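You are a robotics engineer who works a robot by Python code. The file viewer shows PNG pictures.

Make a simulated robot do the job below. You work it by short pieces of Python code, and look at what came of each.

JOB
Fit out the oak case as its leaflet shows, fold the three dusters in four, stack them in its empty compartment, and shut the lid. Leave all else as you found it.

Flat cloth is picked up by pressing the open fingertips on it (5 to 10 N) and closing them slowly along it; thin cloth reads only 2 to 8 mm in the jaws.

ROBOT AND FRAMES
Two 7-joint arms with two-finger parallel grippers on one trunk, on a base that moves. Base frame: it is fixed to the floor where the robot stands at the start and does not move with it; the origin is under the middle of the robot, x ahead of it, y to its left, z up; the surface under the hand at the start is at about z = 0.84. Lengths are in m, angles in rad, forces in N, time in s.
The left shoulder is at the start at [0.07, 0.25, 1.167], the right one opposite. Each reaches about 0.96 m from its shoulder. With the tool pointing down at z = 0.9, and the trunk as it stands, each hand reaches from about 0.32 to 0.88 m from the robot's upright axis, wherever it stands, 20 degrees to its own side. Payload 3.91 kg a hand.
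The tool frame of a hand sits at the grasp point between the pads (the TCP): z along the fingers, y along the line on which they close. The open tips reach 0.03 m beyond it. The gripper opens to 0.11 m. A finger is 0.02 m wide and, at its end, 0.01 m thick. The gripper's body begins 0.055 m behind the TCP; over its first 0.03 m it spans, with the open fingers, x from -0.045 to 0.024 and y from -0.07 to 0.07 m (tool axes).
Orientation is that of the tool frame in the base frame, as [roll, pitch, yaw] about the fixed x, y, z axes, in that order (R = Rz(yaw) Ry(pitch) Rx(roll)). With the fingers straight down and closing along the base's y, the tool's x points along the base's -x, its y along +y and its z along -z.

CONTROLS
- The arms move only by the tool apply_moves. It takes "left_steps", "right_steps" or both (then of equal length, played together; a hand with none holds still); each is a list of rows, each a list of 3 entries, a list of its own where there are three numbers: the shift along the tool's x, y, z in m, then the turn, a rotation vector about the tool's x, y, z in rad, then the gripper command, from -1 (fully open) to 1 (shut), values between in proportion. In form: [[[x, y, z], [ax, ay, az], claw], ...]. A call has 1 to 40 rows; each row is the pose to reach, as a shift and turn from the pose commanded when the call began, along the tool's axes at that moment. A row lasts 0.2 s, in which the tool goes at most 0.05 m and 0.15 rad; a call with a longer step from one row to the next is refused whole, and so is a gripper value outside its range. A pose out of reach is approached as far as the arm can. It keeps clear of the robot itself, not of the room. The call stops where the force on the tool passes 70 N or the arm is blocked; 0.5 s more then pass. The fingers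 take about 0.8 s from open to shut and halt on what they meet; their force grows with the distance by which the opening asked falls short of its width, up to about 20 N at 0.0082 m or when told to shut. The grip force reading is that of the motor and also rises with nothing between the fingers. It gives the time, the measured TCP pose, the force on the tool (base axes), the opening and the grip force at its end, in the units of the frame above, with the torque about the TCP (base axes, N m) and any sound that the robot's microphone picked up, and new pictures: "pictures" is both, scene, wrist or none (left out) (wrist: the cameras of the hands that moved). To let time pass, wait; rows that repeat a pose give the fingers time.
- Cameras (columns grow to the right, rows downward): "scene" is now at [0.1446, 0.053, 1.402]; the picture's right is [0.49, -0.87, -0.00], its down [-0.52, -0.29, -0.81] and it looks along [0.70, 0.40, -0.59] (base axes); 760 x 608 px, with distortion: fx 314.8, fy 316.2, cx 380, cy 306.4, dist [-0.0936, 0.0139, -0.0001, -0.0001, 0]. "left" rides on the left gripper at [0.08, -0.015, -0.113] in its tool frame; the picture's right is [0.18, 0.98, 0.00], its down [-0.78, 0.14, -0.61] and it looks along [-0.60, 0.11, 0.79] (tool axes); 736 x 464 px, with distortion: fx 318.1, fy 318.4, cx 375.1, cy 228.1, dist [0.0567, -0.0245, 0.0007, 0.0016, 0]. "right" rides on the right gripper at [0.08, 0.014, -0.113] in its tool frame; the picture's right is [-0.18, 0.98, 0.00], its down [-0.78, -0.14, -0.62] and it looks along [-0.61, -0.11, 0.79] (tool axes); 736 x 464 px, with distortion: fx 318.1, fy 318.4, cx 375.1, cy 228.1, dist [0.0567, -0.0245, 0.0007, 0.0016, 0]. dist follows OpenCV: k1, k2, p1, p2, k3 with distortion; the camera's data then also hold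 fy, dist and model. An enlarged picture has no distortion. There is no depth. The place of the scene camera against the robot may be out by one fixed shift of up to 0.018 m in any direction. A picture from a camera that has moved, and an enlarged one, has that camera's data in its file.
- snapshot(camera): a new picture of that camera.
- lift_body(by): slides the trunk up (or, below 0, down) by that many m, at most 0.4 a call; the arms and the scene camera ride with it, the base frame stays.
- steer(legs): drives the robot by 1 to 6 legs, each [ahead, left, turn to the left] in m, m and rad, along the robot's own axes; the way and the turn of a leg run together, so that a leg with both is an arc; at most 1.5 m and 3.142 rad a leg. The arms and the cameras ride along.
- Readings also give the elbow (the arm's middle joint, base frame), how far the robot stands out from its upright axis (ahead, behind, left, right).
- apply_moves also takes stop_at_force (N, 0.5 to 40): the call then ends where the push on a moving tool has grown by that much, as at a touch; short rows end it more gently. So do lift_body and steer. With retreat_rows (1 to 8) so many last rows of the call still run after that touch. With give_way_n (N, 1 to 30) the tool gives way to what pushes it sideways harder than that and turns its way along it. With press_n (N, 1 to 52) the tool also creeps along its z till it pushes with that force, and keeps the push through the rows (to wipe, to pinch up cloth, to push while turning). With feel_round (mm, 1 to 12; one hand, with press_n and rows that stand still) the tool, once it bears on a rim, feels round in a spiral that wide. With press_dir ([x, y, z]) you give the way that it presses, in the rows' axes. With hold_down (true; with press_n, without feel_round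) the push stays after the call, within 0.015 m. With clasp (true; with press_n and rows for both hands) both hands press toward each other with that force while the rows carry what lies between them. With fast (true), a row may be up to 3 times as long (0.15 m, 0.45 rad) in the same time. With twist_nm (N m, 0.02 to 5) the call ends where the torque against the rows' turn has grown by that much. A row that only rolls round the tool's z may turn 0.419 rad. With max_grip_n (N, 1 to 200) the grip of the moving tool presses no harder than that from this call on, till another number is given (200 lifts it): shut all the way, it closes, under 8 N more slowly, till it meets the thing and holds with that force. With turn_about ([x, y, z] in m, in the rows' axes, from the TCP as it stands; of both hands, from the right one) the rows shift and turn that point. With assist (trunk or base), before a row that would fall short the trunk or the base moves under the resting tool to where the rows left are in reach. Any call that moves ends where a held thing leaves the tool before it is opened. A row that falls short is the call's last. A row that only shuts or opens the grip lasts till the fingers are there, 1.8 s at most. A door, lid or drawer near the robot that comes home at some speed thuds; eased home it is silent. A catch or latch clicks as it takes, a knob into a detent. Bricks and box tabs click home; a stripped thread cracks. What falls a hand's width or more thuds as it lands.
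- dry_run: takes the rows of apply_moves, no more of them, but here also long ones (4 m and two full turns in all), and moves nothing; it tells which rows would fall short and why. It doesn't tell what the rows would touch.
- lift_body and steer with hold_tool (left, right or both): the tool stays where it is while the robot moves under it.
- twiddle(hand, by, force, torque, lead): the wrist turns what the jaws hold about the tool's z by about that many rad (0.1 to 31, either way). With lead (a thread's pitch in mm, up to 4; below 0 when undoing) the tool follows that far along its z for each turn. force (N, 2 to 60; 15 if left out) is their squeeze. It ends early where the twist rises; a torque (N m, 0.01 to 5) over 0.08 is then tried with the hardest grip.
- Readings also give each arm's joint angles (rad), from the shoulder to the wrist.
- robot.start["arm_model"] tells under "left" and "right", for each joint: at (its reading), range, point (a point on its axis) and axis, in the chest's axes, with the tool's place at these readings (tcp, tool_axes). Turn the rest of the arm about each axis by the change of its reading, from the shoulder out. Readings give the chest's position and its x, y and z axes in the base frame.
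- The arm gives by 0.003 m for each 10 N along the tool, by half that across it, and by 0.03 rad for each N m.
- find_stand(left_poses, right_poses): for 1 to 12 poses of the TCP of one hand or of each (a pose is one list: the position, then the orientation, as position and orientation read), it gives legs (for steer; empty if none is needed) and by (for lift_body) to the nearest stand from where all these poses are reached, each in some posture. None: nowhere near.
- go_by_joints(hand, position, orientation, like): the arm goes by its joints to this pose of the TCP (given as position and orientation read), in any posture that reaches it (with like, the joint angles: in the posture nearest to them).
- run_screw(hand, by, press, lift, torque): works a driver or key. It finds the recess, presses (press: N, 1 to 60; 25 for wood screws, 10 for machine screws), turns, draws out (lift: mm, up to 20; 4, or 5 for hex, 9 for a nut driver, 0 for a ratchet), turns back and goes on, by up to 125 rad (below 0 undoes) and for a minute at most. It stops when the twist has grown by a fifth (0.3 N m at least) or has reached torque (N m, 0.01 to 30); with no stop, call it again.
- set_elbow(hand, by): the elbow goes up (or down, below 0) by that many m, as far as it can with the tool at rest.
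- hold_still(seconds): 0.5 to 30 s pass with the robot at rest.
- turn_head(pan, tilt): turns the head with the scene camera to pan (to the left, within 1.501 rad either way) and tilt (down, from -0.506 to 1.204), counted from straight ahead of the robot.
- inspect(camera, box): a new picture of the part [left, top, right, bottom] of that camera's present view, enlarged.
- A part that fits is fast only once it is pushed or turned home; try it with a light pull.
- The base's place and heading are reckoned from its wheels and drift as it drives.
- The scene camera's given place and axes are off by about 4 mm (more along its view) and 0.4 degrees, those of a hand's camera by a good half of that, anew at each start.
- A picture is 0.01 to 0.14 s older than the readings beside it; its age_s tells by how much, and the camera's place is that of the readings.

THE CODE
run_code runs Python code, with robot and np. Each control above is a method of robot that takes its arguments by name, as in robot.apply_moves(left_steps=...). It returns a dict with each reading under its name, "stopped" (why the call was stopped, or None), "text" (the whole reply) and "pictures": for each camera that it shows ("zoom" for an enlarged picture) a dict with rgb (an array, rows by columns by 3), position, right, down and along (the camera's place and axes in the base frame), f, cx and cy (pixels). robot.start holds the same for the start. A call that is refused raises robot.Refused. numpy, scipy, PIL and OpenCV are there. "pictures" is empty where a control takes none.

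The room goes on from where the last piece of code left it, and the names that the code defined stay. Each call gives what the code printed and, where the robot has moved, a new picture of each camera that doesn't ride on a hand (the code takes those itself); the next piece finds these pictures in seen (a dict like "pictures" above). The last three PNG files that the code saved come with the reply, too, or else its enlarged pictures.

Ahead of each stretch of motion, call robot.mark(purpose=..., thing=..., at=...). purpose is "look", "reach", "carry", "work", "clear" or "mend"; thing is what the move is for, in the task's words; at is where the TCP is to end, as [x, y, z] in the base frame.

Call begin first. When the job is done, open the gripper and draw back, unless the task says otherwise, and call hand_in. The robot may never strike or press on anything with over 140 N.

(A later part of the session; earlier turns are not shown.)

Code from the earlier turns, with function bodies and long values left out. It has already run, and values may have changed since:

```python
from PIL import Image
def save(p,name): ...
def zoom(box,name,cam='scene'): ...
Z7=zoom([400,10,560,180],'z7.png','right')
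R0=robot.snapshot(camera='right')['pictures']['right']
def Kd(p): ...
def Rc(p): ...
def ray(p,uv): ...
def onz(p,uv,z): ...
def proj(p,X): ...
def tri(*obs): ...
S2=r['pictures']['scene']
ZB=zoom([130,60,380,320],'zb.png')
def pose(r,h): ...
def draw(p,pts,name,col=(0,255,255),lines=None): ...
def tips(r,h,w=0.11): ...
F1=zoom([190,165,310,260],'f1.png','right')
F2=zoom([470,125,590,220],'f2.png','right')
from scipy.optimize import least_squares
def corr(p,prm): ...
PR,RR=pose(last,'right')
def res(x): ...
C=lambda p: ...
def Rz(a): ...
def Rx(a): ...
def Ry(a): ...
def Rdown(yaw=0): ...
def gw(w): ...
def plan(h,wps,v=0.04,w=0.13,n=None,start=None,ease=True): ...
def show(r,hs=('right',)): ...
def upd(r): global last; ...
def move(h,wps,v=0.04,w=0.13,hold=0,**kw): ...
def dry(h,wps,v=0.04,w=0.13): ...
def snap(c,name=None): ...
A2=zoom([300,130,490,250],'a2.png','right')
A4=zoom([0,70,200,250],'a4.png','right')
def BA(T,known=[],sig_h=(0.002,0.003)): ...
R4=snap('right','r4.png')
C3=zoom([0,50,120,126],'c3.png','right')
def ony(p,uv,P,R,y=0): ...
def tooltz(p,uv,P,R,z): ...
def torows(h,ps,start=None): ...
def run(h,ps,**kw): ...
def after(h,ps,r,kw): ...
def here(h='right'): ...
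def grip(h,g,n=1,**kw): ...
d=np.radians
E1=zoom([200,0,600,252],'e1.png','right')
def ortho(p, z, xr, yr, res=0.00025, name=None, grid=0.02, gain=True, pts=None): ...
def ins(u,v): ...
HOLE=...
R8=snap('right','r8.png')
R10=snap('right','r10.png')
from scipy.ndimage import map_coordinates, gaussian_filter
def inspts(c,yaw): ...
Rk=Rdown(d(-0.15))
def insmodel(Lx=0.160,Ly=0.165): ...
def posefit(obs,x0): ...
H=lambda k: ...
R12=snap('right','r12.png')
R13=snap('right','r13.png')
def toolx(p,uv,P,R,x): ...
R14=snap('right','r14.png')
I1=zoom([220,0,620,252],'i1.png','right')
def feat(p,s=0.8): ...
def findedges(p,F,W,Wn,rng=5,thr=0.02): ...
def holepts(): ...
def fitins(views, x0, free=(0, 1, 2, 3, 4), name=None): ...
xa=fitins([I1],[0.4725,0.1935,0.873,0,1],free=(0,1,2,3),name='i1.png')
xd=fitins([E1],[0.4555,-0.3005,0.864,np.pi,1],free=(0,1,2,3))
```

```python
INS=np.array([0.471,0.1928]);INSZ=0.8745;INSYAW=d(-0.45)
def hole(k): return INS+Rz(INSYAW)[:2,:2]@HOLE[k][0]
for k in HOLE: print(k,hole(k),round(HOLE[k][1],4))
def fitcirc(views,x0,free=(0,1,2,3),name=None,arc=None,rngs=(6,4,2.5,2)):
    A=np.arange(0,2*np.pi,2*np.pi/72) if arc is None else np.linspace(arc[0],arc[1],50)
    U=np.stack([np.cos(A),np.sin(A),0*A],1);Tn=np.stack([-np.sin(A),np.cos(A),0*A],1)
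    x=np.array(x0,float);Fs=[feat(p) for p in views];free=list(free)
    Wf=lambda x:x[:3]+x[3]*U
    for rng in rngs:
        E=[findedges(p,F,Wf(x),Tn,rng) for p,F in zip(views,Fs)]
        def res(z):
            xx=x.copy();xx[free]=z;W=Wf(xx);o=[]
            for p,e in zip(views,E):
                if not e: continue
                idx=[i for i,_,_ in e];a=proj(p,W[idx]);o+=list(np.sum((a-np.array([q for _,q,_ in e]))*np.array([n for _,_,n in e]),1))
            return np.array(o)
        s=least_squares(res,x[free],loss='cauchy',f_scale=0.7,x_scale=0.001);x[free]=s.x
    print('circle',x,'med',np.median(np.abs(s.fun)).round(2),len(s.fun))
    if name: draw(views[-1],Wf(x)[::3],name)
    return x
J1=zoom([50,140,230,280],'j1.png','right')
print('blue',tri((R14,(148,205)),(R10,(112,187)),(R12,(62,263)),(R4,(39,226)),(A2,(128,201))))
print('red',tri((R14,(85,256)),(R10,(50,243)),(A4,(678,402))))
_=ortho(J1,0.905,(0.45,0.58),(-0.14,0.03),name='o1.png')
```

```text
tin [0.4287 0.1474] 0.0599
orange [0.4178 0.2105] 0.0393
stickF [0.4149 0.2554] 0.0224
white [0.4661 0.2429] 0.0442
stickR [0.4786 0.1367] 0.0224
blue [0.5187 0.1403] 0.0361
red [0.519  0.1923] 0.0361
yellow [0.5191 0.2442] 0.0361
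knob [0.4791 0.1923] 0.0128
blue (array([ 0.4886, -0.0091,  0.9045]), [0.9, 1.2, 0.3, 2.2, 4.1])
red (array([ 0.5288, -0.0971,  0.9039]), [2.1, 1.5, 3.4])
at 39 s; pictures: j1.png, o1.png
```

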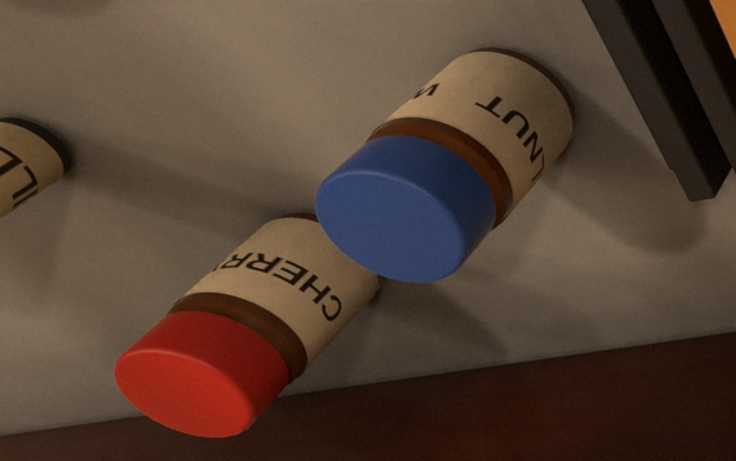

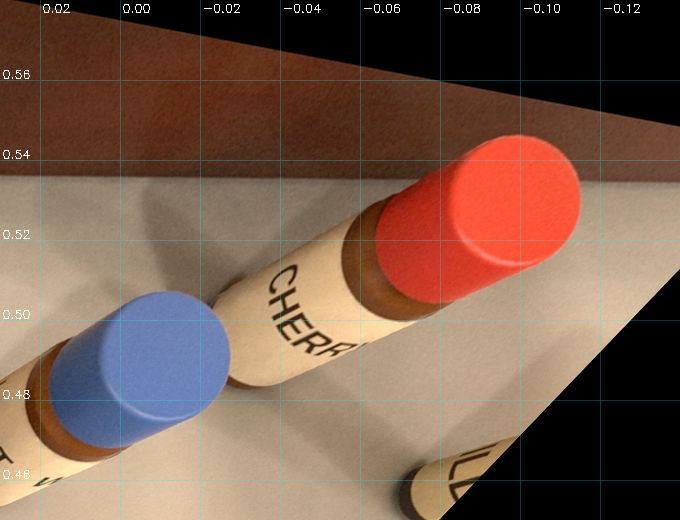

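```python
K1=zoom([180,0,300,76],'k1.png','right')
def crop(p,box,name,s=6):
    im=Image.fromarray(p['rgb']).crop(box); im.resize((im.width*s,im.height*s),Image.BICUBIC).save(name)
crop(R12,(40,20,160,96),'k2.png')
robot.mark(purpose='reach',thing='blue jar',at=[0.491,-0.011,0.92])
R0d=Rdown(0)
r=move('right',[((0.475,0.07,1.005),R0d,gw(0.055)),((0.491,-0.008,0.975),R0d,gw(0.055))],v=0.045)
R15=snap('right','r15.png')
```

```text
right t 41.1 P [ 0.4914 -0.0083  0.9743] rotv(deg,vs down) [ 0.21 -0.   -0.09] F [-0.1, 0.0, -0.1] T [-0.02, -0.01, 0.0] w 0.0539 gf 0.2
   q [1.566, 0.377, -1.557, 1.899, -1.574, 1.58, -1.62] elbow [0.4491, -0.3788, 1.1609]
    ["right joints allow a turn about the tool's z of: [4.538, -1.222]"]
at 41 s; pictures: scene, k1.png, k2.png, r15.png
```

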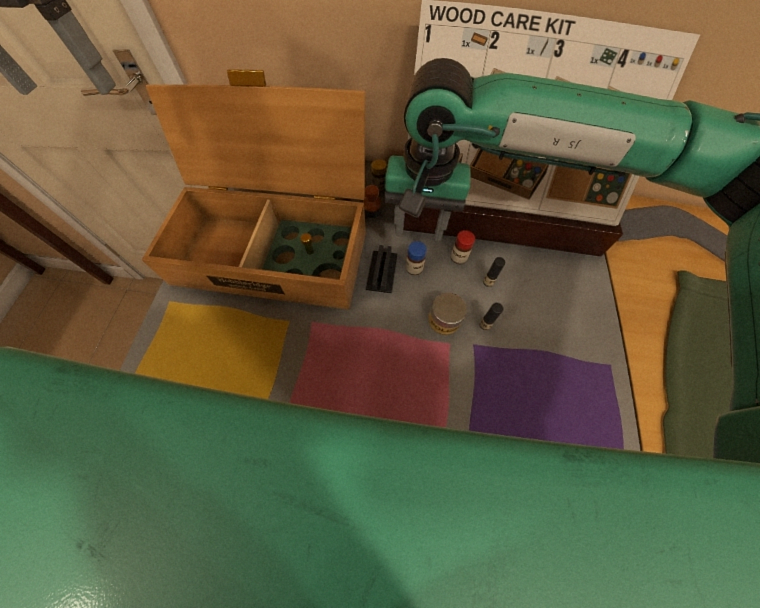

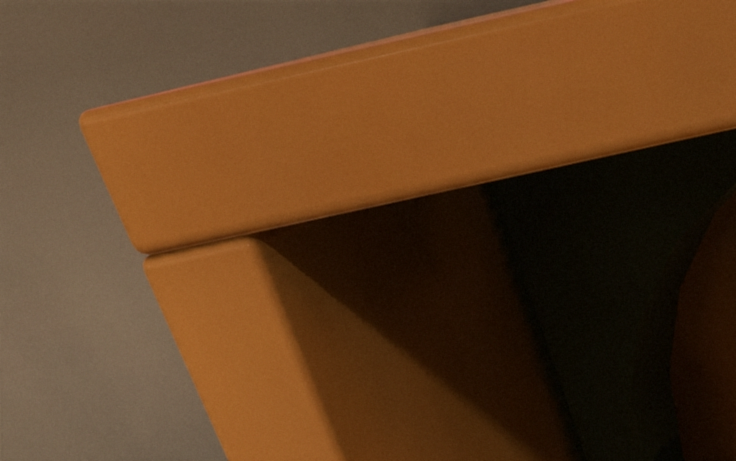

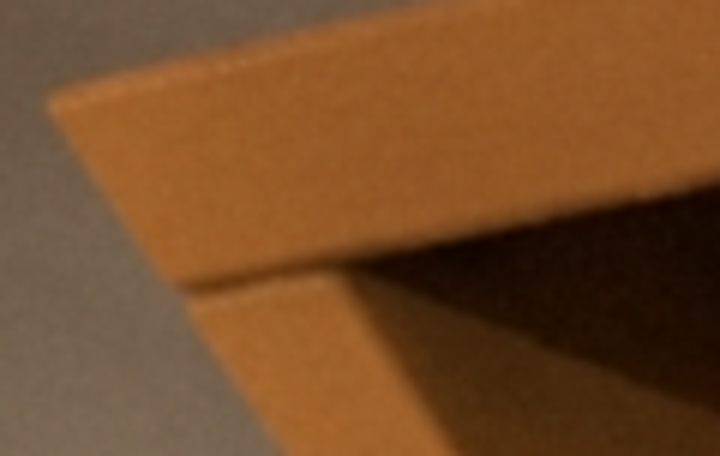

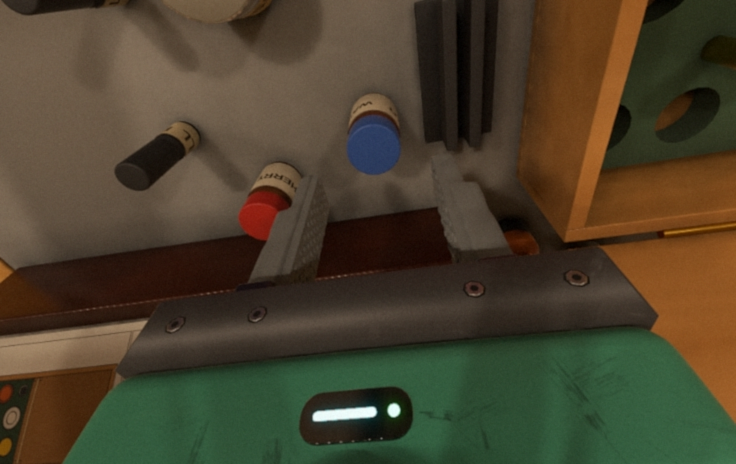

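```python
print('FRin',tri((K1,(256,234)),(R12,(40+338/6-.5,20+262/6-.5))),tri((K1,(256,234)),(R12,(40+338/6-.5,20+262/6-.5)),(C3,(306,238))))
print('FRout',tri((K1,(78,114)),(R12,(40+44/6-.5,20+98/6-.5))),tri((K1,(78,114)),(R12,(40+44/6-.5,20+98/6-.5)),(C3,(125,143))))
M1=zoom([310,80,440,185],'m1.png','right')
xb=fitcirc([J1,M1],[0.491,-0.011,0.905,0.016],name='m1.png',rngs=(14,8,4,3))
xt=fitcirc([M1],[0.491,-0.011,0.905,0.016],free=(0,1,3),arc=(-1.8,1.8),rngs=(14,8,4,3))
xq=fitcirc([M1],[xt[0],xt[1],0.846,0.0165],free=(0,1,3),arc=(np.pi-1.2,np.pi+1.2),name='m2.png',rngs=(14,8,4,3))
```

```text
FRin (array([0.3922, 0.1106, 0.9314]), [0.3, 0.3]) (array([0.3916, 0.1101, 0.9305]), [0.9, 0.3, 1.2])
FRout (array([0.3822, 0.1008, 0.9313]), [0.2, 0.2]) (array([0.3816, 0.1   , 0.93  ]), [0.8, 0.4, 1.1])
circle [ 0.4906 -0.0105  0.9057  0.0163] med 0.65 98
circle [ 0.4924 -0.01    0.905   0.0165] med 0.24 50
circle [ 0.4929 -0.0099  0.846   0.0175] med 0.09 50
at 41 s; pictures: m1.png, m2.png
```

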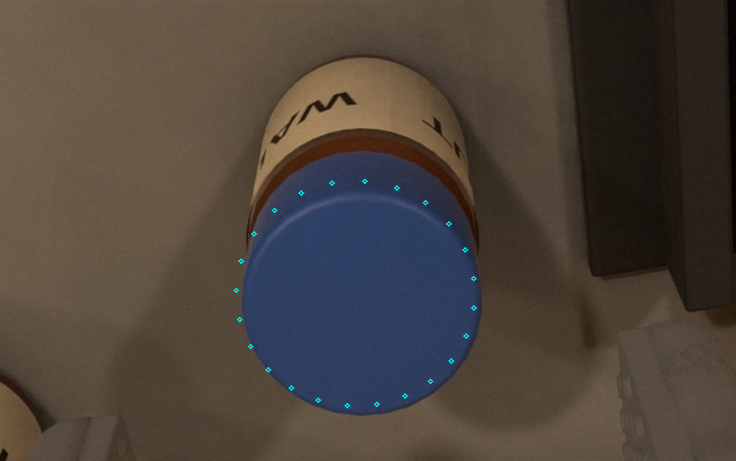

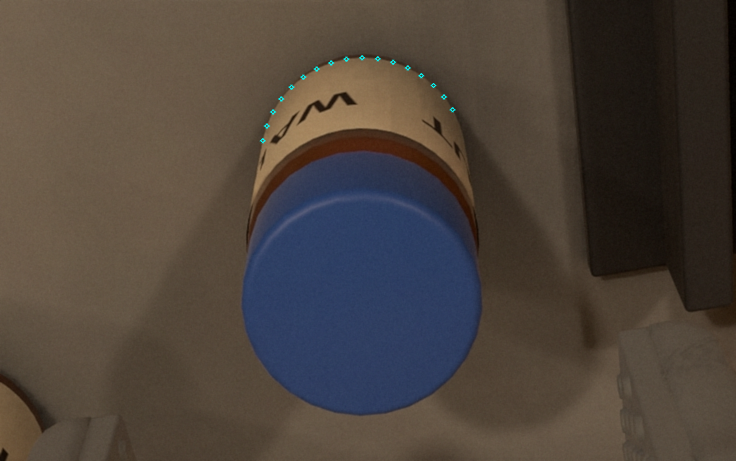

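```python
r=move('right',[((0.492,-0.010,0.95),R0d,gw(0.05)),((0.492,-0.010,0.9195),R0d,gw(0.048))],v=0.03)
grip('right',1.)
PICK=here().copy(); Rp=snap('right')
robot.mark(purpose='carry',thing='blue jar',at=[0.5187,0.1403,0.931])
hb=hole('blue')
r=move('right',[((0.492,-0.006,0.98),R0d,1.),((0.495,0.04,1.02),R0d,1.),((0.508,0.115,1.022),R0d,1.),((hb[0]-0.002,hb[1],0.995),R0d,1.),((hb[0],hb[1],0.956),R0d,1.)],v=0.035,hold=1)
R16=snap('right','r16.png')
N1=zoom([300,110,460,270],'n1.png','right')
N2=zoom([290,180,380,280],'n2.png')
```

```text
right t 41.9 P [ 0.4912 -0.0097  0.9197] rotv(deg,vs down) [ 0.03  0.11 -0.21] F [0.1, 0.0, -0.2] T [0.0, 0.02, 0.01] w 0.0478 gf 0.1
   q [1.491, 0.377, -1.618, 1.89, -1.667, 1.52, -1.623] elbow [0.4481, -0.3792, 1.132]
    ["right joints allow a turn about the tool's z of: [4.712, -1.222]"]
right t 42.4 P [ 0.4921 -0.0098  0.9197] rotv(deg,vs down) [-0.09  0.17 -0.21] F [-0.2, -0.1, 0.1] T [0.01, -0.02, 0.0] w 0.0315 gf 19.7
   q [1.491, 0.377, -1.618, 1.887, -1.665, 1.522, -1.625] elbow [0.4481, -0.3792, 1.132]
    ["right joints allow a turn about the tool's z of: [4.712, -1.222]"]
right t 44.7 P [0.5182 0.1404 0.9558] rotv(deg,vs down) [ 0.15  0.11 -0.21] F [0.1, -0.2, -0.7] T [0.02, 0.02, 0.0] w 0.0315 gf 19.6
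   q [1.543, 0.0, -1.576, 1.504, -1.6, 1.56, -1.634] elbow [0.47, -0.2301, 1.1521]
    ["right joints allow a turn about the tool's z of: [4.712, -1.222]"]
at 45 s; pictures: scene, r16.png, n1.png, n2.png
```

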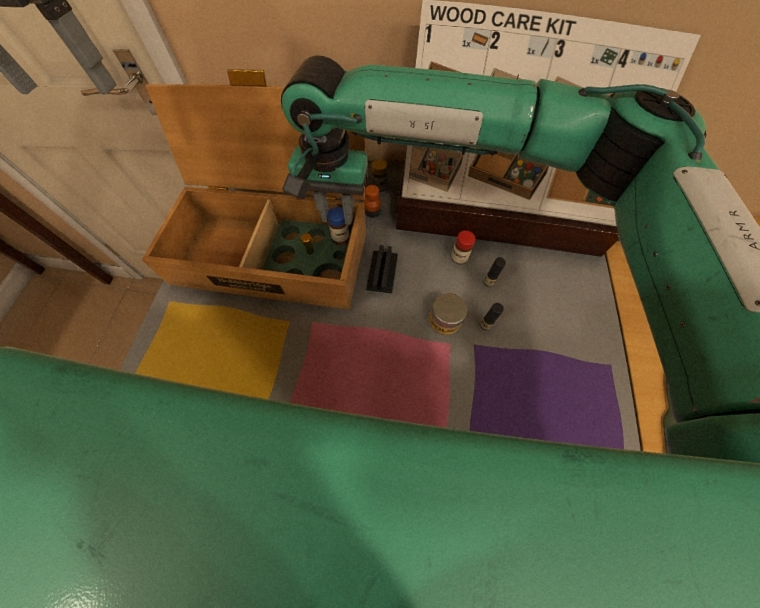

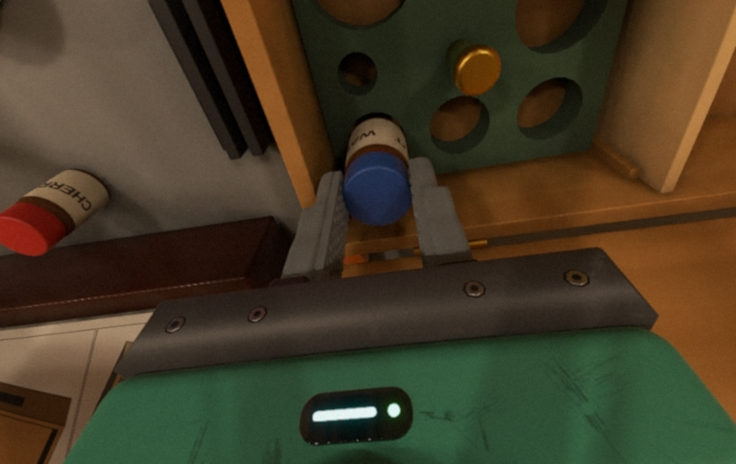

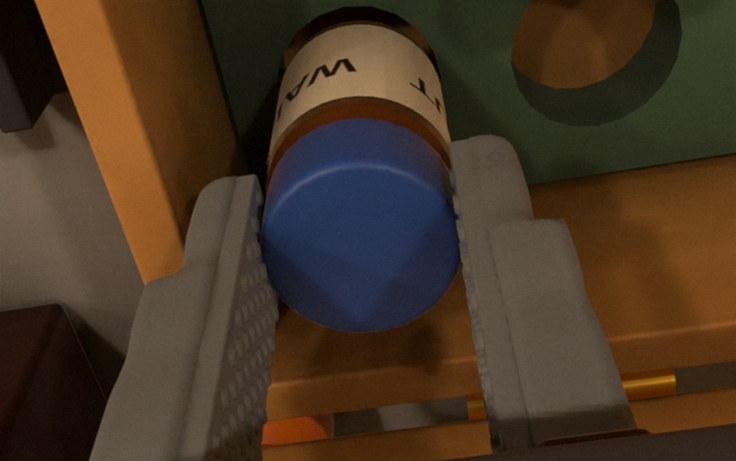

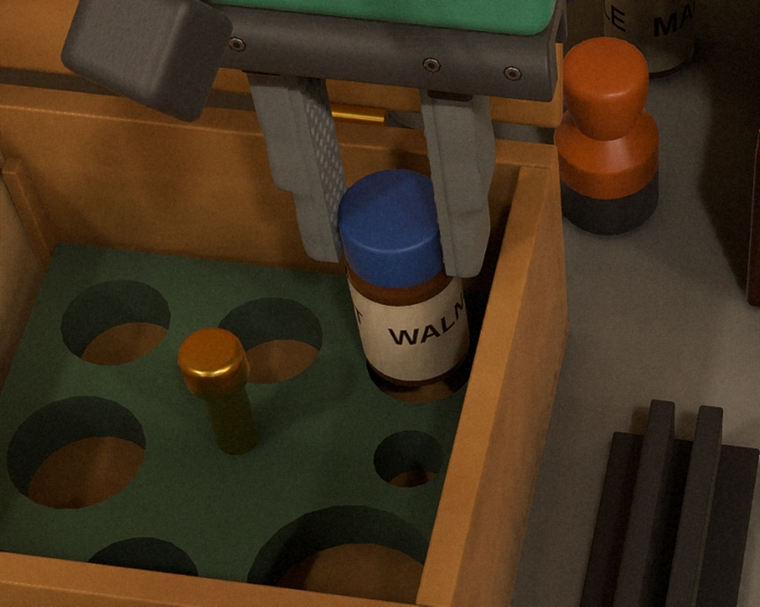

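```python
N3=zoom([280,0,640,227],'n3.png','right')
xi=fitins([N3],[INS[0],INS[1],INSZ,INSYAW,1],free=(0,1),name='n3.png')
dz=here()[2]-PICK[2]
xj=fitcirc([N1],[here()[0],here()[1],0.847+dz,0.0173],free=(0,1,3),arc=(np.pi-1.2,np.pi+1.2),name='n1.png',rngs=(6,4,3))
xt=fitcirc([N1],[here()[0],here()[1],0.905+dz,0.0165],free=(0,1,3),arc=(-1.3,1.3),rngs=(10,6,4,3))
print('hole',xi[:2]+Rz(INSYAW)[:2,:2]@HOLE['blue'][0],'tcp',here())
```

```text
fit [0.471  0.1927 0.8745] yaw -0.45 scale 1.0 med 0.46 217
circle [0.5189 0.1406 0.8831 0.0176] med 0.13 50
circle [0.5193 0.1404 0.9411 0.0165] med 0.14 48
hole [0.5187 0.1402] tcp [0.5182 0.1404 0.9558]
at 45 s; pictures: n3.png, n1.png
```

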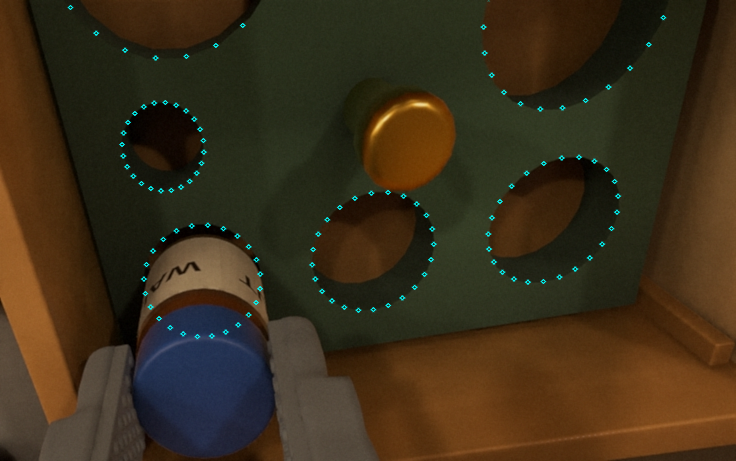

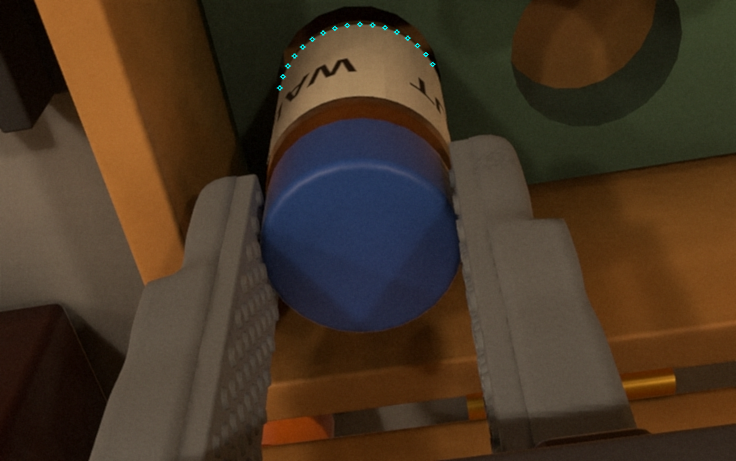

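```python
p=here()
r=move('right',[((p[0]-0.0003,p[1]-0.0002,0.9305),R0d,1.)],v=0.008,stop_at_force=3)
N2=zoom([290,180,380,280],'n2.png')
```

```text
right t 46.3 P [0.5183 0.1406 0.931 ] rotv(deg,vs down) [ 0.15  0.11 -0.21] F [0.2, 0.0, -0.8] T [0.01, 0.03, 0.0] w 0.0315 gf 19.7
   q [1.511, -0.002, -1.604, 1.497, -1.63, 1.529, -1.637] elbow [0.469, -0.229, 1.1389]
    ["right joints allow a turn about the tool's z of: [4.712, -1.222]"]
at 46 s; pictures: scene, n2.png
```

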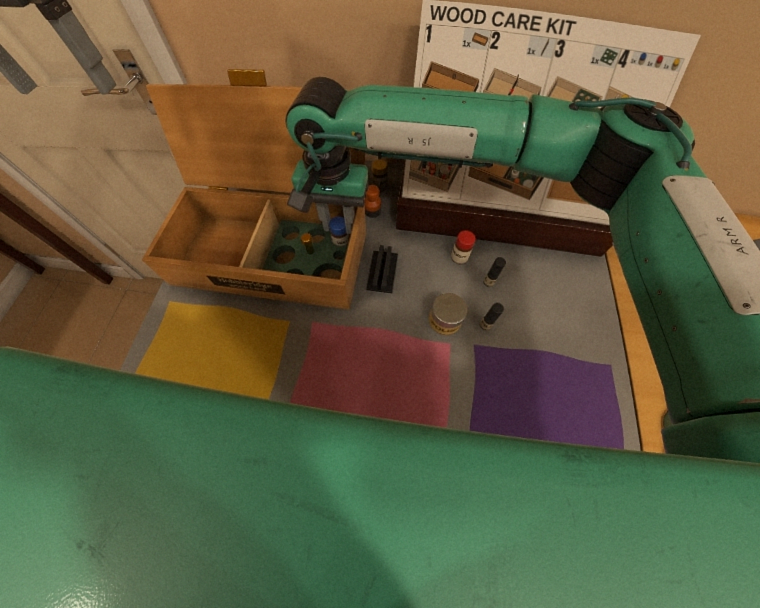

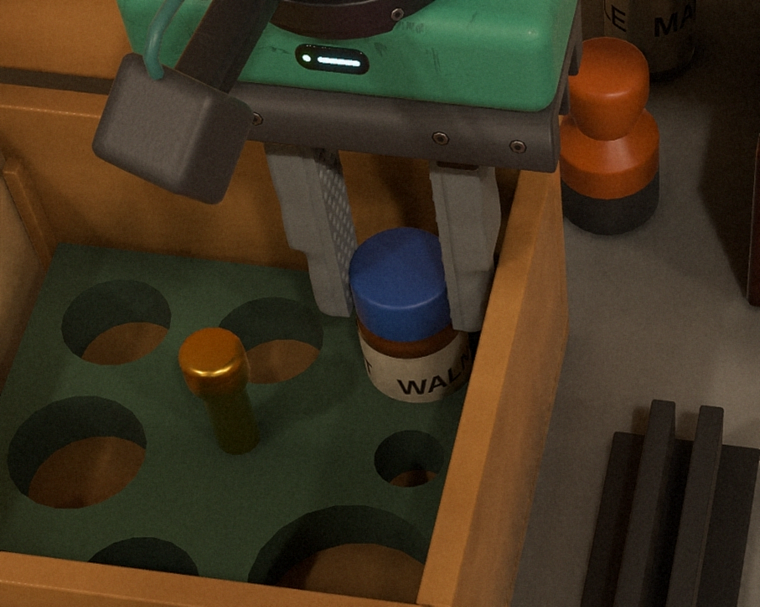

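```python
robot.mark(purpose='clear',thing='blue jar',at=[0.518,0.1406,0.98])
grip('right',gw(0.037))
robot.mark(purpose='reach',thing='red jar',at=[0.531,-0.099,0.92])
p=here()
r=move('right',[((p[0],p[1],0.965),R0d,gw(0.037)),((0.512,0.11,0.99),R0d,gw(0.045)),((0.52,-0.04,0.99),R0d,gw(0.055)),((0.531,-0.099,0.965),R0d,gw(0.055))],v=0.042)
M1=zoom([310,80,440,200],'m1.png','right')
def jarfit(p,g,ztop=0.905,rt=0.0165,zb=0.847,rb=0.0174,name='m1.png',a0=0):
    xt=fitcirc([p],[g[0],g[1],ztop,rt],free=(0,1),arc=(a0-1.6,a0+1.6),rngs=(22,12,6,3))
    xq=fitcirc([p],[xt[0],xt[1],zb,rb],free=(0,1),arc=(a0+np.pi-1.2,a0+np.pi+1.2),rngs=(10,6,3))
    A=np.arange(0,6.28,0.3);U=np.stack([np.cos(A),np.sin(A),0*A],1)
    draw(p,np.vstack([xt[:3]+U*xt[3],xq[:3]+U*xq[3]]),name)
    return xt,xq
xt,xq=jarfit(M1,(0.531,-0.099))
```

```text
right t 46.9 P [0.5185 0.1402 0.9308] rotv(deg,vs down) [ 0.03  0.11 -0.09] F [0.0, 0.3, 0.5] T [-0.01, 0.0, 0.0] w 0.0365 gf 0.0
   q [1.511, -0.002, -1.606, 1.497, -1.628, 1.531, -1.639] elbow [0.469, -0.2291, 1.1381]
    ["right joints allow a turn about the tool's z of: [4.712, -1.222]"]
right t 49.0 P [ 0.5301 -0.0993  0.9648] rotv(deg,vs down) [ 0.03  0.11 -0.09] F [-0.2, 0.0, 0.0] T [-0.01, -0.04, -0.01] w 0.0552 gf 0.1
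   q [1.559, 0.583, -1.569, 1.902, -1.585, 1.567, -1.82] elbow [0.4151, -0.4538, 1.158]
    ["right joints allow a turn about the tool's z of: [4.712, -1.047]"]
circle [ 0.5312 -0.0983  0.905   0.0165] med 0.3 46
circle [ 0.5314 -0.0983  0.847   0.0174] med 0.08 50
at 49 s; pictures: scene, m1.png
```

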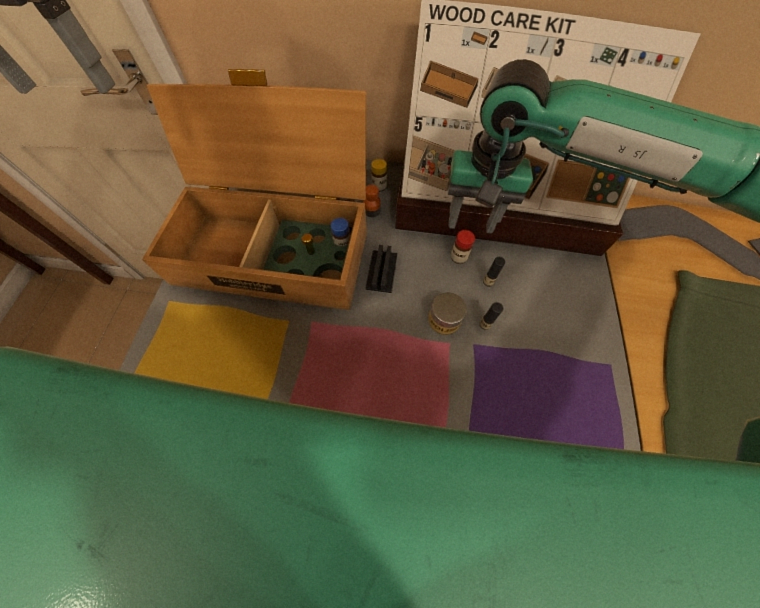

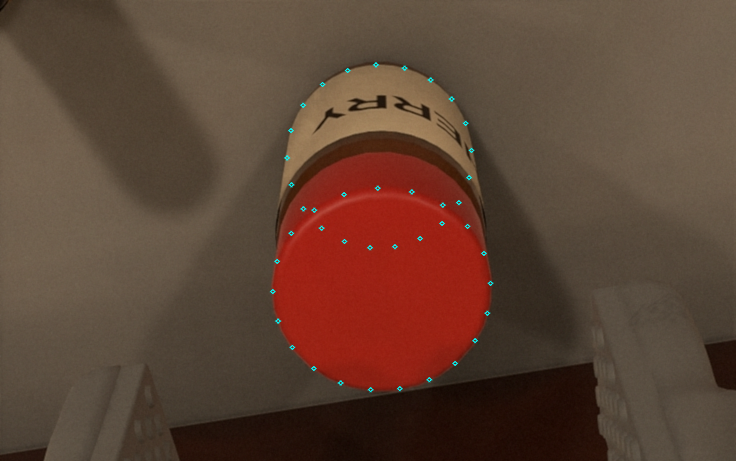

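```python
r=move('right',[((0.5312,-0.0984,0.9185),R0d,gw(0.048))],v=0.025)
grip('right',1.)
PICK=here().copy()
hb=hole('red')
robot.mark(purpose='carry',thing='red jar',at=[hb[0],hb[1],0.928])
r=move('right',[((0.53,-0.094,0.975),R0d,1.),((0.515,-0.01,1.018),R0d,1.),((0.51,0.15,1.022),R0d,1.),((hb[0]-0.002,hb[1],0.995),R0d,1.),((hb[0],hb[1],0.954),R0d,1.)],v=0.04,hold=1)
def check(key,ztop=0.905,rt=0.0165,zb=0.847,rb=0.0174,box=[220,0,580,240],a0=0):
    global N1,N3
    N3=zoom(box,'n3.png','right'); N1=zoom([300,90,460,250],'n1.png','right')
    xi=fitins([N3],[INS[0],INS[1],INSZ,INSYAW,1],free=(0,1),name='n3.png')
    dz=here()[2]-PICK[2]
    xt,xq=jarfit(N1,here(),ztop+dz,rt,zb+dz,rb,'n1.png',a0)
    hh=xi[:2]+Rz(INSYAW)[:2,:2]@HOLE[key][0]
    print('hole',hh,'err base',hh-xq[:2],'err top',hh-xt[:2]); return hh-xq[:2]
err=check('red')
```

```text
right t 49.8 P [ 0.5316 -0.0978  0.9185] rotv(deg,vs down) [-0.09  0.17 -0.21] F [-0.5, 0.4, 0.0] T [-0.05, -0.08, 0.0] w 0.0482 gf 0.0
   q [1.492, 0.574, -1.611, 1.885, -1.66, 1.513, -1.824] elbow [0.4159, -0.4499, 1.134]
    ["right joints allow a turn about the tool's z of: [4.887, -1.047]"]
right t 50.8 P [ 0.5316 -0.0978  0.9187] rotv(deg,vs down) [ 0.32 -0.11 -0.09] F [-0.4, -0.1, -0.1] T [0.0, -0.06, -0.01] w 0.0317 gf 20.4
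   q [1.491, 0.578, -1.609, 1.888, -1.665, 1.508, -1.824] elbow [0.4152, -0.452, 1.1331]
    ["right joints allow a turn about the tool's z of: [4.887, -1.047]"]
right t 53.9 P [0.5195 0.192  0.9544] rotv(deg,vs down) [ 0.15  0.17 -0.09] F [-0.3, 0.3, -0.6] T [-0.04, -0.04, 0.0] w 0.0317 gf 20.4
   q [1.553, -0.131, -1.595, 1.351, -1.581, 1.543, -1.656] elbow [0.464, -0.178, 1.1559]
    ["right joints allow a turn about the tool's z of: [4.538, -1.222]"]
fit [0.4708 0.1919 0.8745] yaw -0.45 scale 1.0 med 0.98 127
circle [0.5193 0.1922 0.9407 0.0165] med 0.25 46
circle [0.519  0.1921 0.8827 0.0174] med 0.13 50
hole [0.5188 0.1914] err base [-0.0003 -0.0007] err top [-0.0005 -0.0007]
at 54 s; pictures: scene, n3.png, n1.png
```

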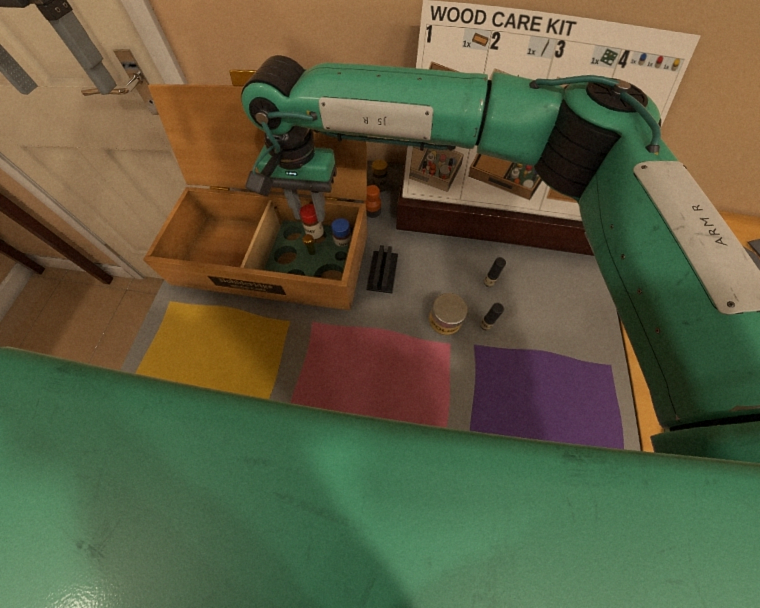

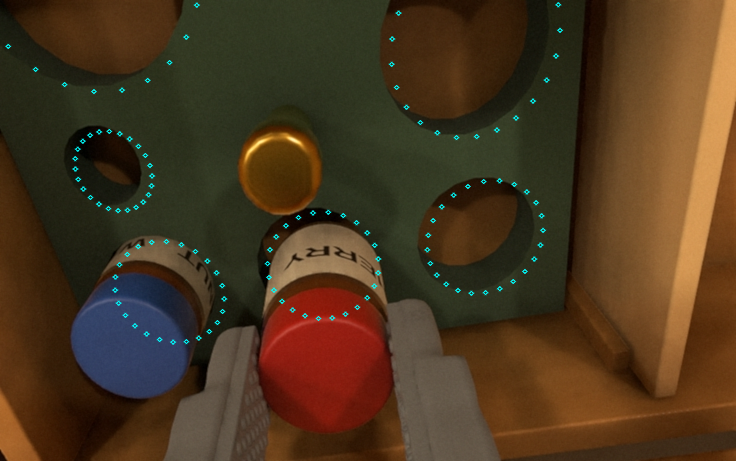

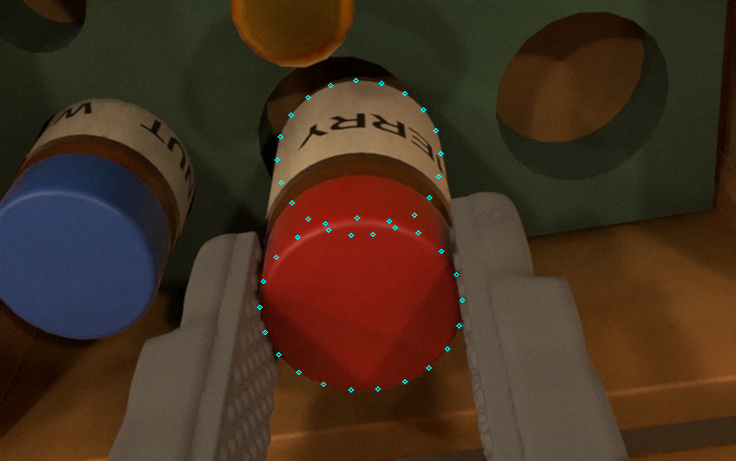

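```python
def refit(p,name='n3.png',yaw=True):
    global INS,INSYAW
    best=None
    HP,HT=holepts();F=feat(p,1.2)
    gx=np.stack([np.gradient(F[...,c],axis=1) for c in range(3)],-1);gy=np.stack([np.gradient(F[...,c],axis=0) for c in range(3)],-1)
    Gm=np.minimum(np.sqrt((gx**2+gy**2).sum(-1)),0.06)
    for dx in np.arange(-.006,.0061,.001):
        for dy in np.arange(-.006,.0061,.001):
            a=proj(p,np.r_[INS+[dx,dy],INSZ]+HP@Rz(INSYAW).T)
            s=map_coordinates(Gm,[a[:,1],a[:,0]],order=1).sum()
            if best is None or s>best[0]: best=(s,dx,dy)
    xi=fitins([p],[INS[0]+best[1],INS[1]+best[2],INSZ,INSYAW,1],free=(0,1,3) if yaw else (0,1),name=name)
    INS=xi[:2].copy();INSYAW=xi[3]
def check(key,ztop=0.905,rt=0.0165,zb=0.847,rb=0.0174,box=[220,0,580,240],a0=0):
    global N1,N3
    N3=zoom(box,'n3.png','right'); N1=zoom([300,90,460,250],'n1.png','right')
    refit(N3)
    dz=here()[2]-PICK[2]
    xt,xq=jarfit(N1,here(),ztop+dz,rt,zb+dz,rb,'n1.png',a0)
    hh=hole(key)
    print('hole',hh,'err base',hh-xq[:2],'err top',hh-xt[:2]); return hh-xq[:2]
err=check('red')
G7=zoom([230,180,380,300],'g7.png')
```

```text
fit [0.4691 0.1893 0.8745] yaw -0.71 scale 1.0 med 0.51 209
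circle [0.5193 0.1922 0.9407 0.0165] med 0.13 46
circle [0.519  0.1921 0.8827 0.0174] med 0.12 50
hole [0.5171 0.1885] err base [-0.0019 -0.0036] err top [-0.0022 -0.0036]
at 54 s; pictures: n3.png, n1.png, g7.png
```

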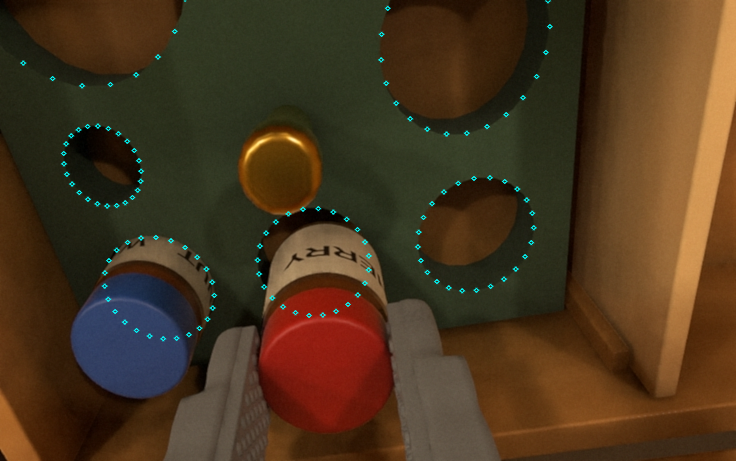

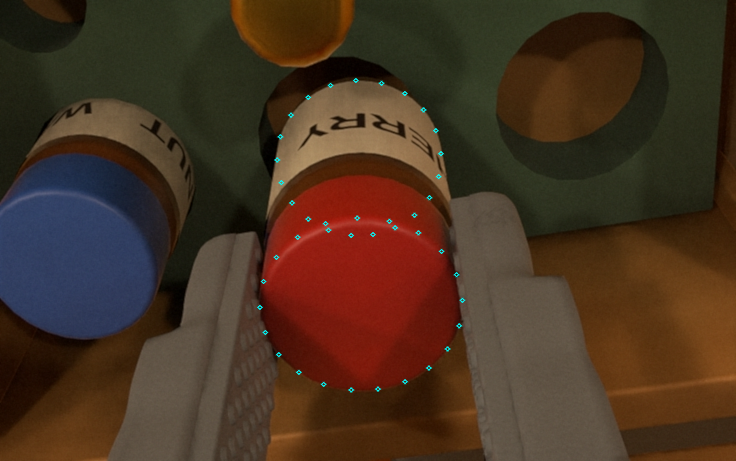

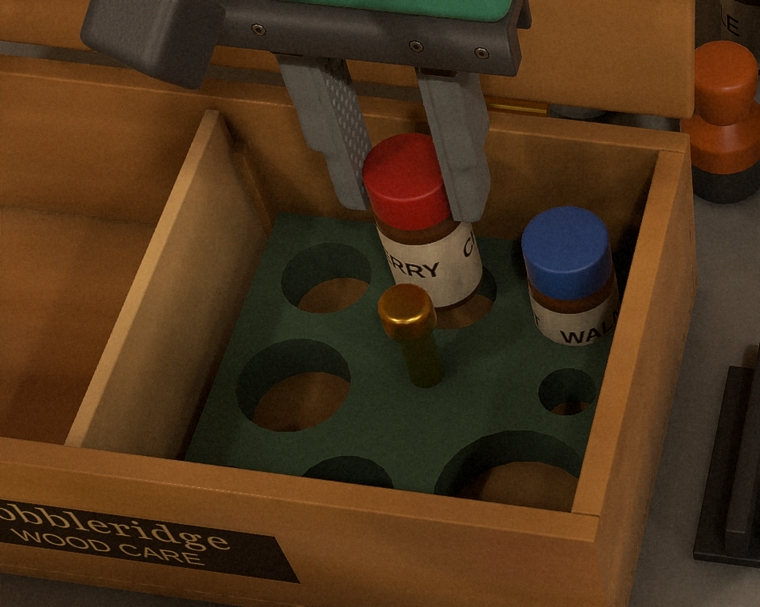

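```python
p=here()
r=move('right',[((p[0]+err[0],p[1]+err[1],p[2]-0.001),R0d,1.),((p[0]+err[0],p[1]+err[1],0.9265),R0d,1.)],v=0.004,stop_at_force=3)
N2=zoom([290,180,380,280],'n2.png')
```

```text
right t 56.5 P [0.5177 0.1885 0.9268] rotv(deg,vs down) [ 0.03  0.17 -0.09] F [0.6, 0.1, 0.6] T [-0.01, 0.01, -0.01] w 0.0317 gf 20.1
   q [1.518, -0.124, -1.627, 1.36, -1.611, 1.51, -1.651] elbow [0.4642, -0.1802, 1.142]
STOPPED stopped in row 9 (right hand): the force on the tool changed by as much as was asked; the commanded pose now lies on the row's line, as far along as the tool got
    ["right joints allow a turn about the tool's z of: [4.887, -1.222]", "stopped in row 9 (right hand): the force on the tool changed by as much as was asked; the commanded pose now lies on the row's line, as far along as the tool got"]
at 56 s; pictures: scene, n2.png
```

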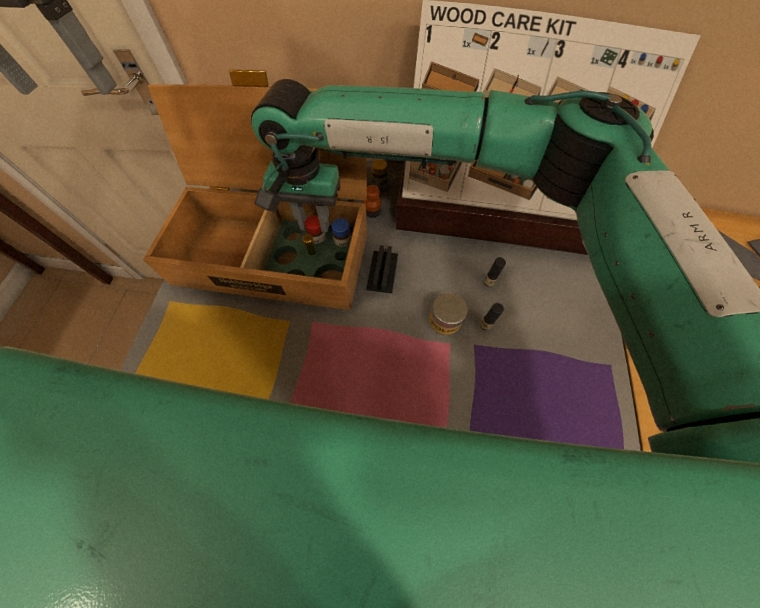

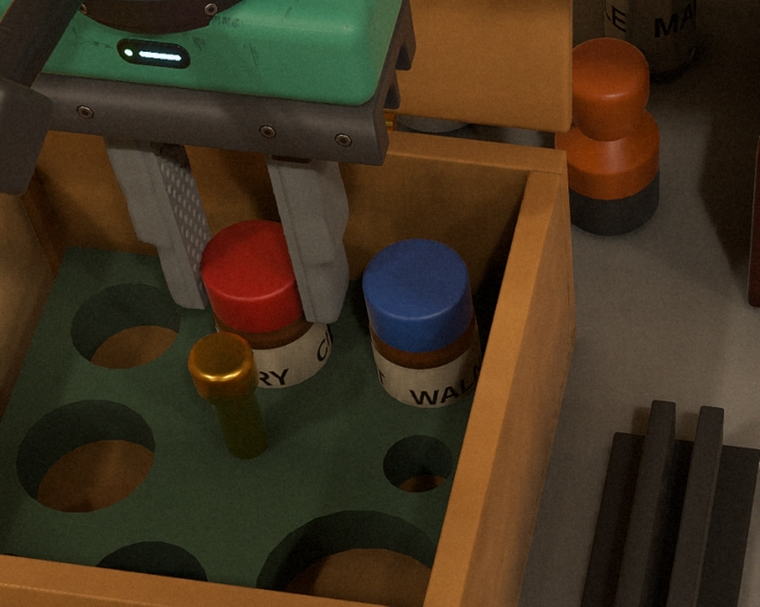

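```python
def onplane(p,uv,ax,val):
    o,v=ray(p,uv); return o+v*(val-o[ax])/v[ax]
Sx=snap('scene'); s=C(Sx)
Q1=zoom([380,0,720,272],'q1.png')
print('wall/table',[onz(Z7,uv,0.845) for uv in [(240,460),(400,438),(736,385)]],[onz(R0,uv,0.845) for uv in [(407,185),(490,175),(736,133)]])
print('white base left',onz(Z7,(366,200),0.847),onz(Z7,(372,183),0.847),onz(Z7,(414,272),0.87))
print('yellow',onz(Z7,(268,347),0.905),'orange',onz(Z7,(265,151),0.905))
s=C(S2)
br=onplane(s,(618,225),0,0.5985);print('sheet BR',br)
print('sheet TR',onplane(s,(697,37),1,br[1]))
tr=onplane(s,(697,37),1,br[1]);print('sheet TL',onplane(s,(424,3),0,tr[0]),'BL',onplane(s,(402,198),0,0.5985))
print('stand R0',[onplane(R0,uv,1,0.037) for uv in [(383,34),(407,212)]],[onz(R0,uv,0.91) for uv in [(383,34),(407,212)]])
print('sheet R0', [onz(R0,(380,56),0.918),onplane(R0,(404,269),0,0.68)])
print('lid',[onplane(C(ZB),uv,1,y) for uv,y in [((138,74),0.468),((247,312),0.468)]])
print('lid tab',[onplane(C(ZB),uv,1,y) for uv,y in [((332,53),0.31),((341,92),0.31),((417,57),0.25),((423,97),0.25)]])
crop(R0,(360,20,560,240),'q2.png',4)
```

```text
wall/table [array([0.7874, 0.0775, 0.845 ]), array([0.7899, 0.1633, 0.845 ]), array([0.791, 0.333, 0.845])] [array([0.7882, 0.0396, 0.845 ]), array([0.7946, 0.1625, 0.845 ]), array([0.7922, 0.4784, 0.845 ])]
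white base left [0.663 0.144 0.847] [0.6562 0.1466 0.847 ] [0.6912 0.1596 0.87  ]
yellow [0.6988 0.0883 0.905 ] orange [0.6208 0.0918 0.905 ]
sheet BR [ 0.5985 -0.3994  0.9227]
sheet TR [ 0.7536 -0.3994  1.1845]
sheet TL [0.7536 0.0267 1.1822] BL [0.5985 0.0289 0.9181]
stand R0 [array([0.5809, 0.037 , 0.9074]), array([0.6106, 0.037 , 1.1668])] [array([0.5806, 0.037 , 0.91  ]), array([0.7922, 0.034 , 0.91  ])]
sheet R0 [array([0.5969, 0.0311, 0.918 ]), array([0.68  , 0.0292, 1.1291])]
lid [array([0.6114, 0.468 , 1.1058]), array([0.5646, 0.468 , 0.9333])]
lid tab [array([0.6124, 0.31  , 1.1292]), array([0.6047, 0.31  , 1.1091]), array([0.6135, 0.25  , 1.1304]), array([0.6048, 0.25  , 1.1104])]
at 56 s; pictures: q1.png, q2.png
```

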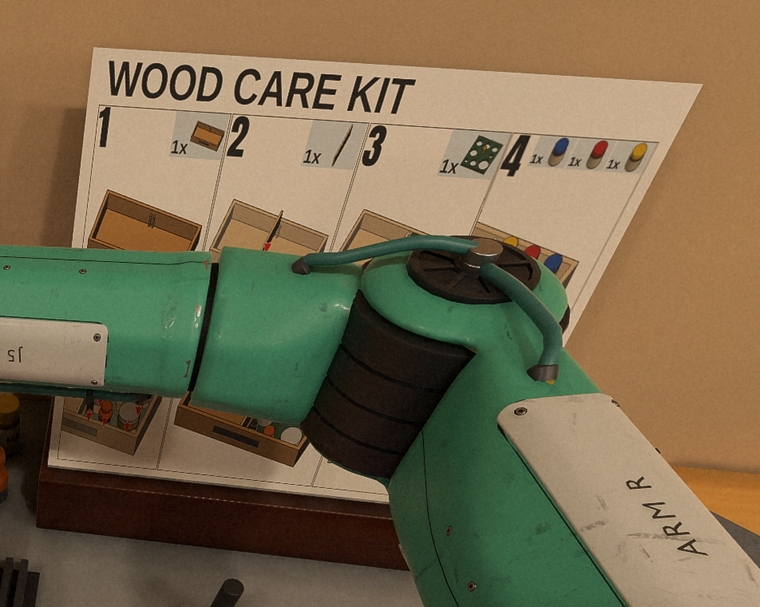

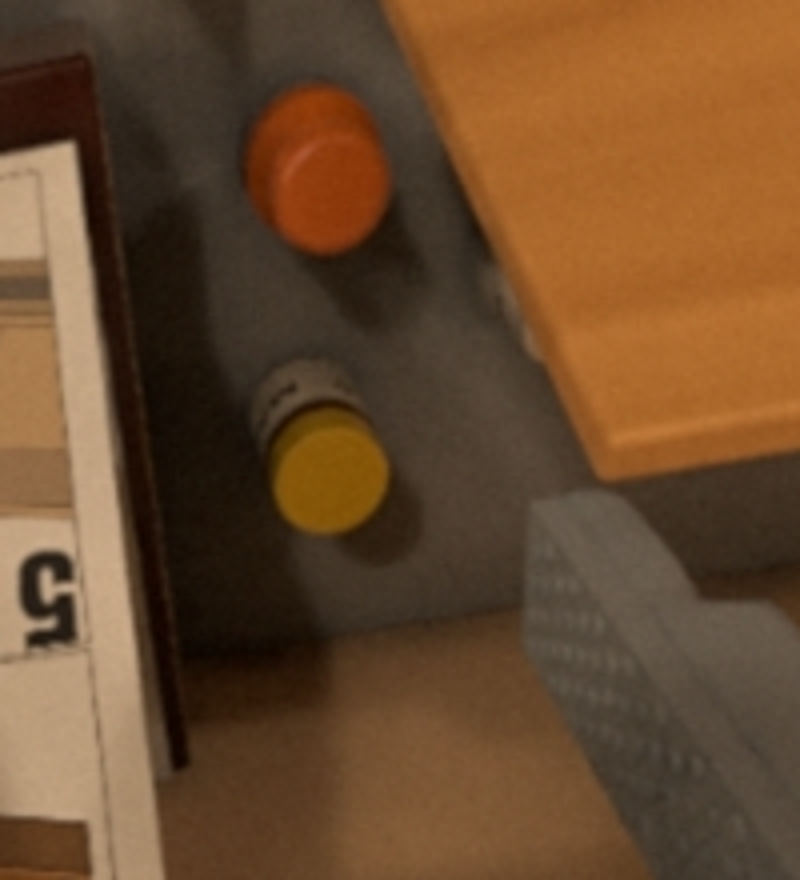

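```python
robot.mark(purpose='clear',thing='red jar',at=[0.47,-0.05,1.05])
grip('right',gw(0.038))
p=here()
r=move('right',[((p[0],p[1],0.985),R0d,gw(0.038)),((0.50,0.16,1.02),R0d,gw(0.042)),((0.42,-0.02,1.04),R0d,gw(0.06)),((0.39,-0.13,1.04),R0d,gw(0.06))],v=0.042)
W1=zoom([420,20,700,300],'w1.png')
R17=snap('right','r17.png')
```

```text
right t 57.0 P [0.5179 0.1883 0.9267] rotv(deg,vs down) [ 0.03  0.17 -0.09] F [0.2, 0.1, -0.1] T [-0.01, 0.03, 0.0] w 0.0376 gf 0.0
   q [1.518, -0.124, -1.627, 1.36, -1.611, 1.51, -1.653] elbow [0.4642, -0.1802, 1.142]
    ["right joints allow a turn about the tool's z of: [4.887, -1.222]"]
right t 59.7 P [ 0.3893 -0.13    1.0392] rotv(deg,vs down) [ 0.21  0.11 -0.09] F [0.4, 0.1, 0.0] T [-0.02, 0.05, -0.01] w 0.0606 gf 0.0
   q [1.641, 0.723, -1.424, 2.325, -1.401, 1.67, -1.527] elbow [0.3819, -0.4999, 1.1889]
    ["right joints allow a turn about the tool's z of: [4.538, -1.396]"]
at 60 s; pictures: scene, w1.png, r17.png
```

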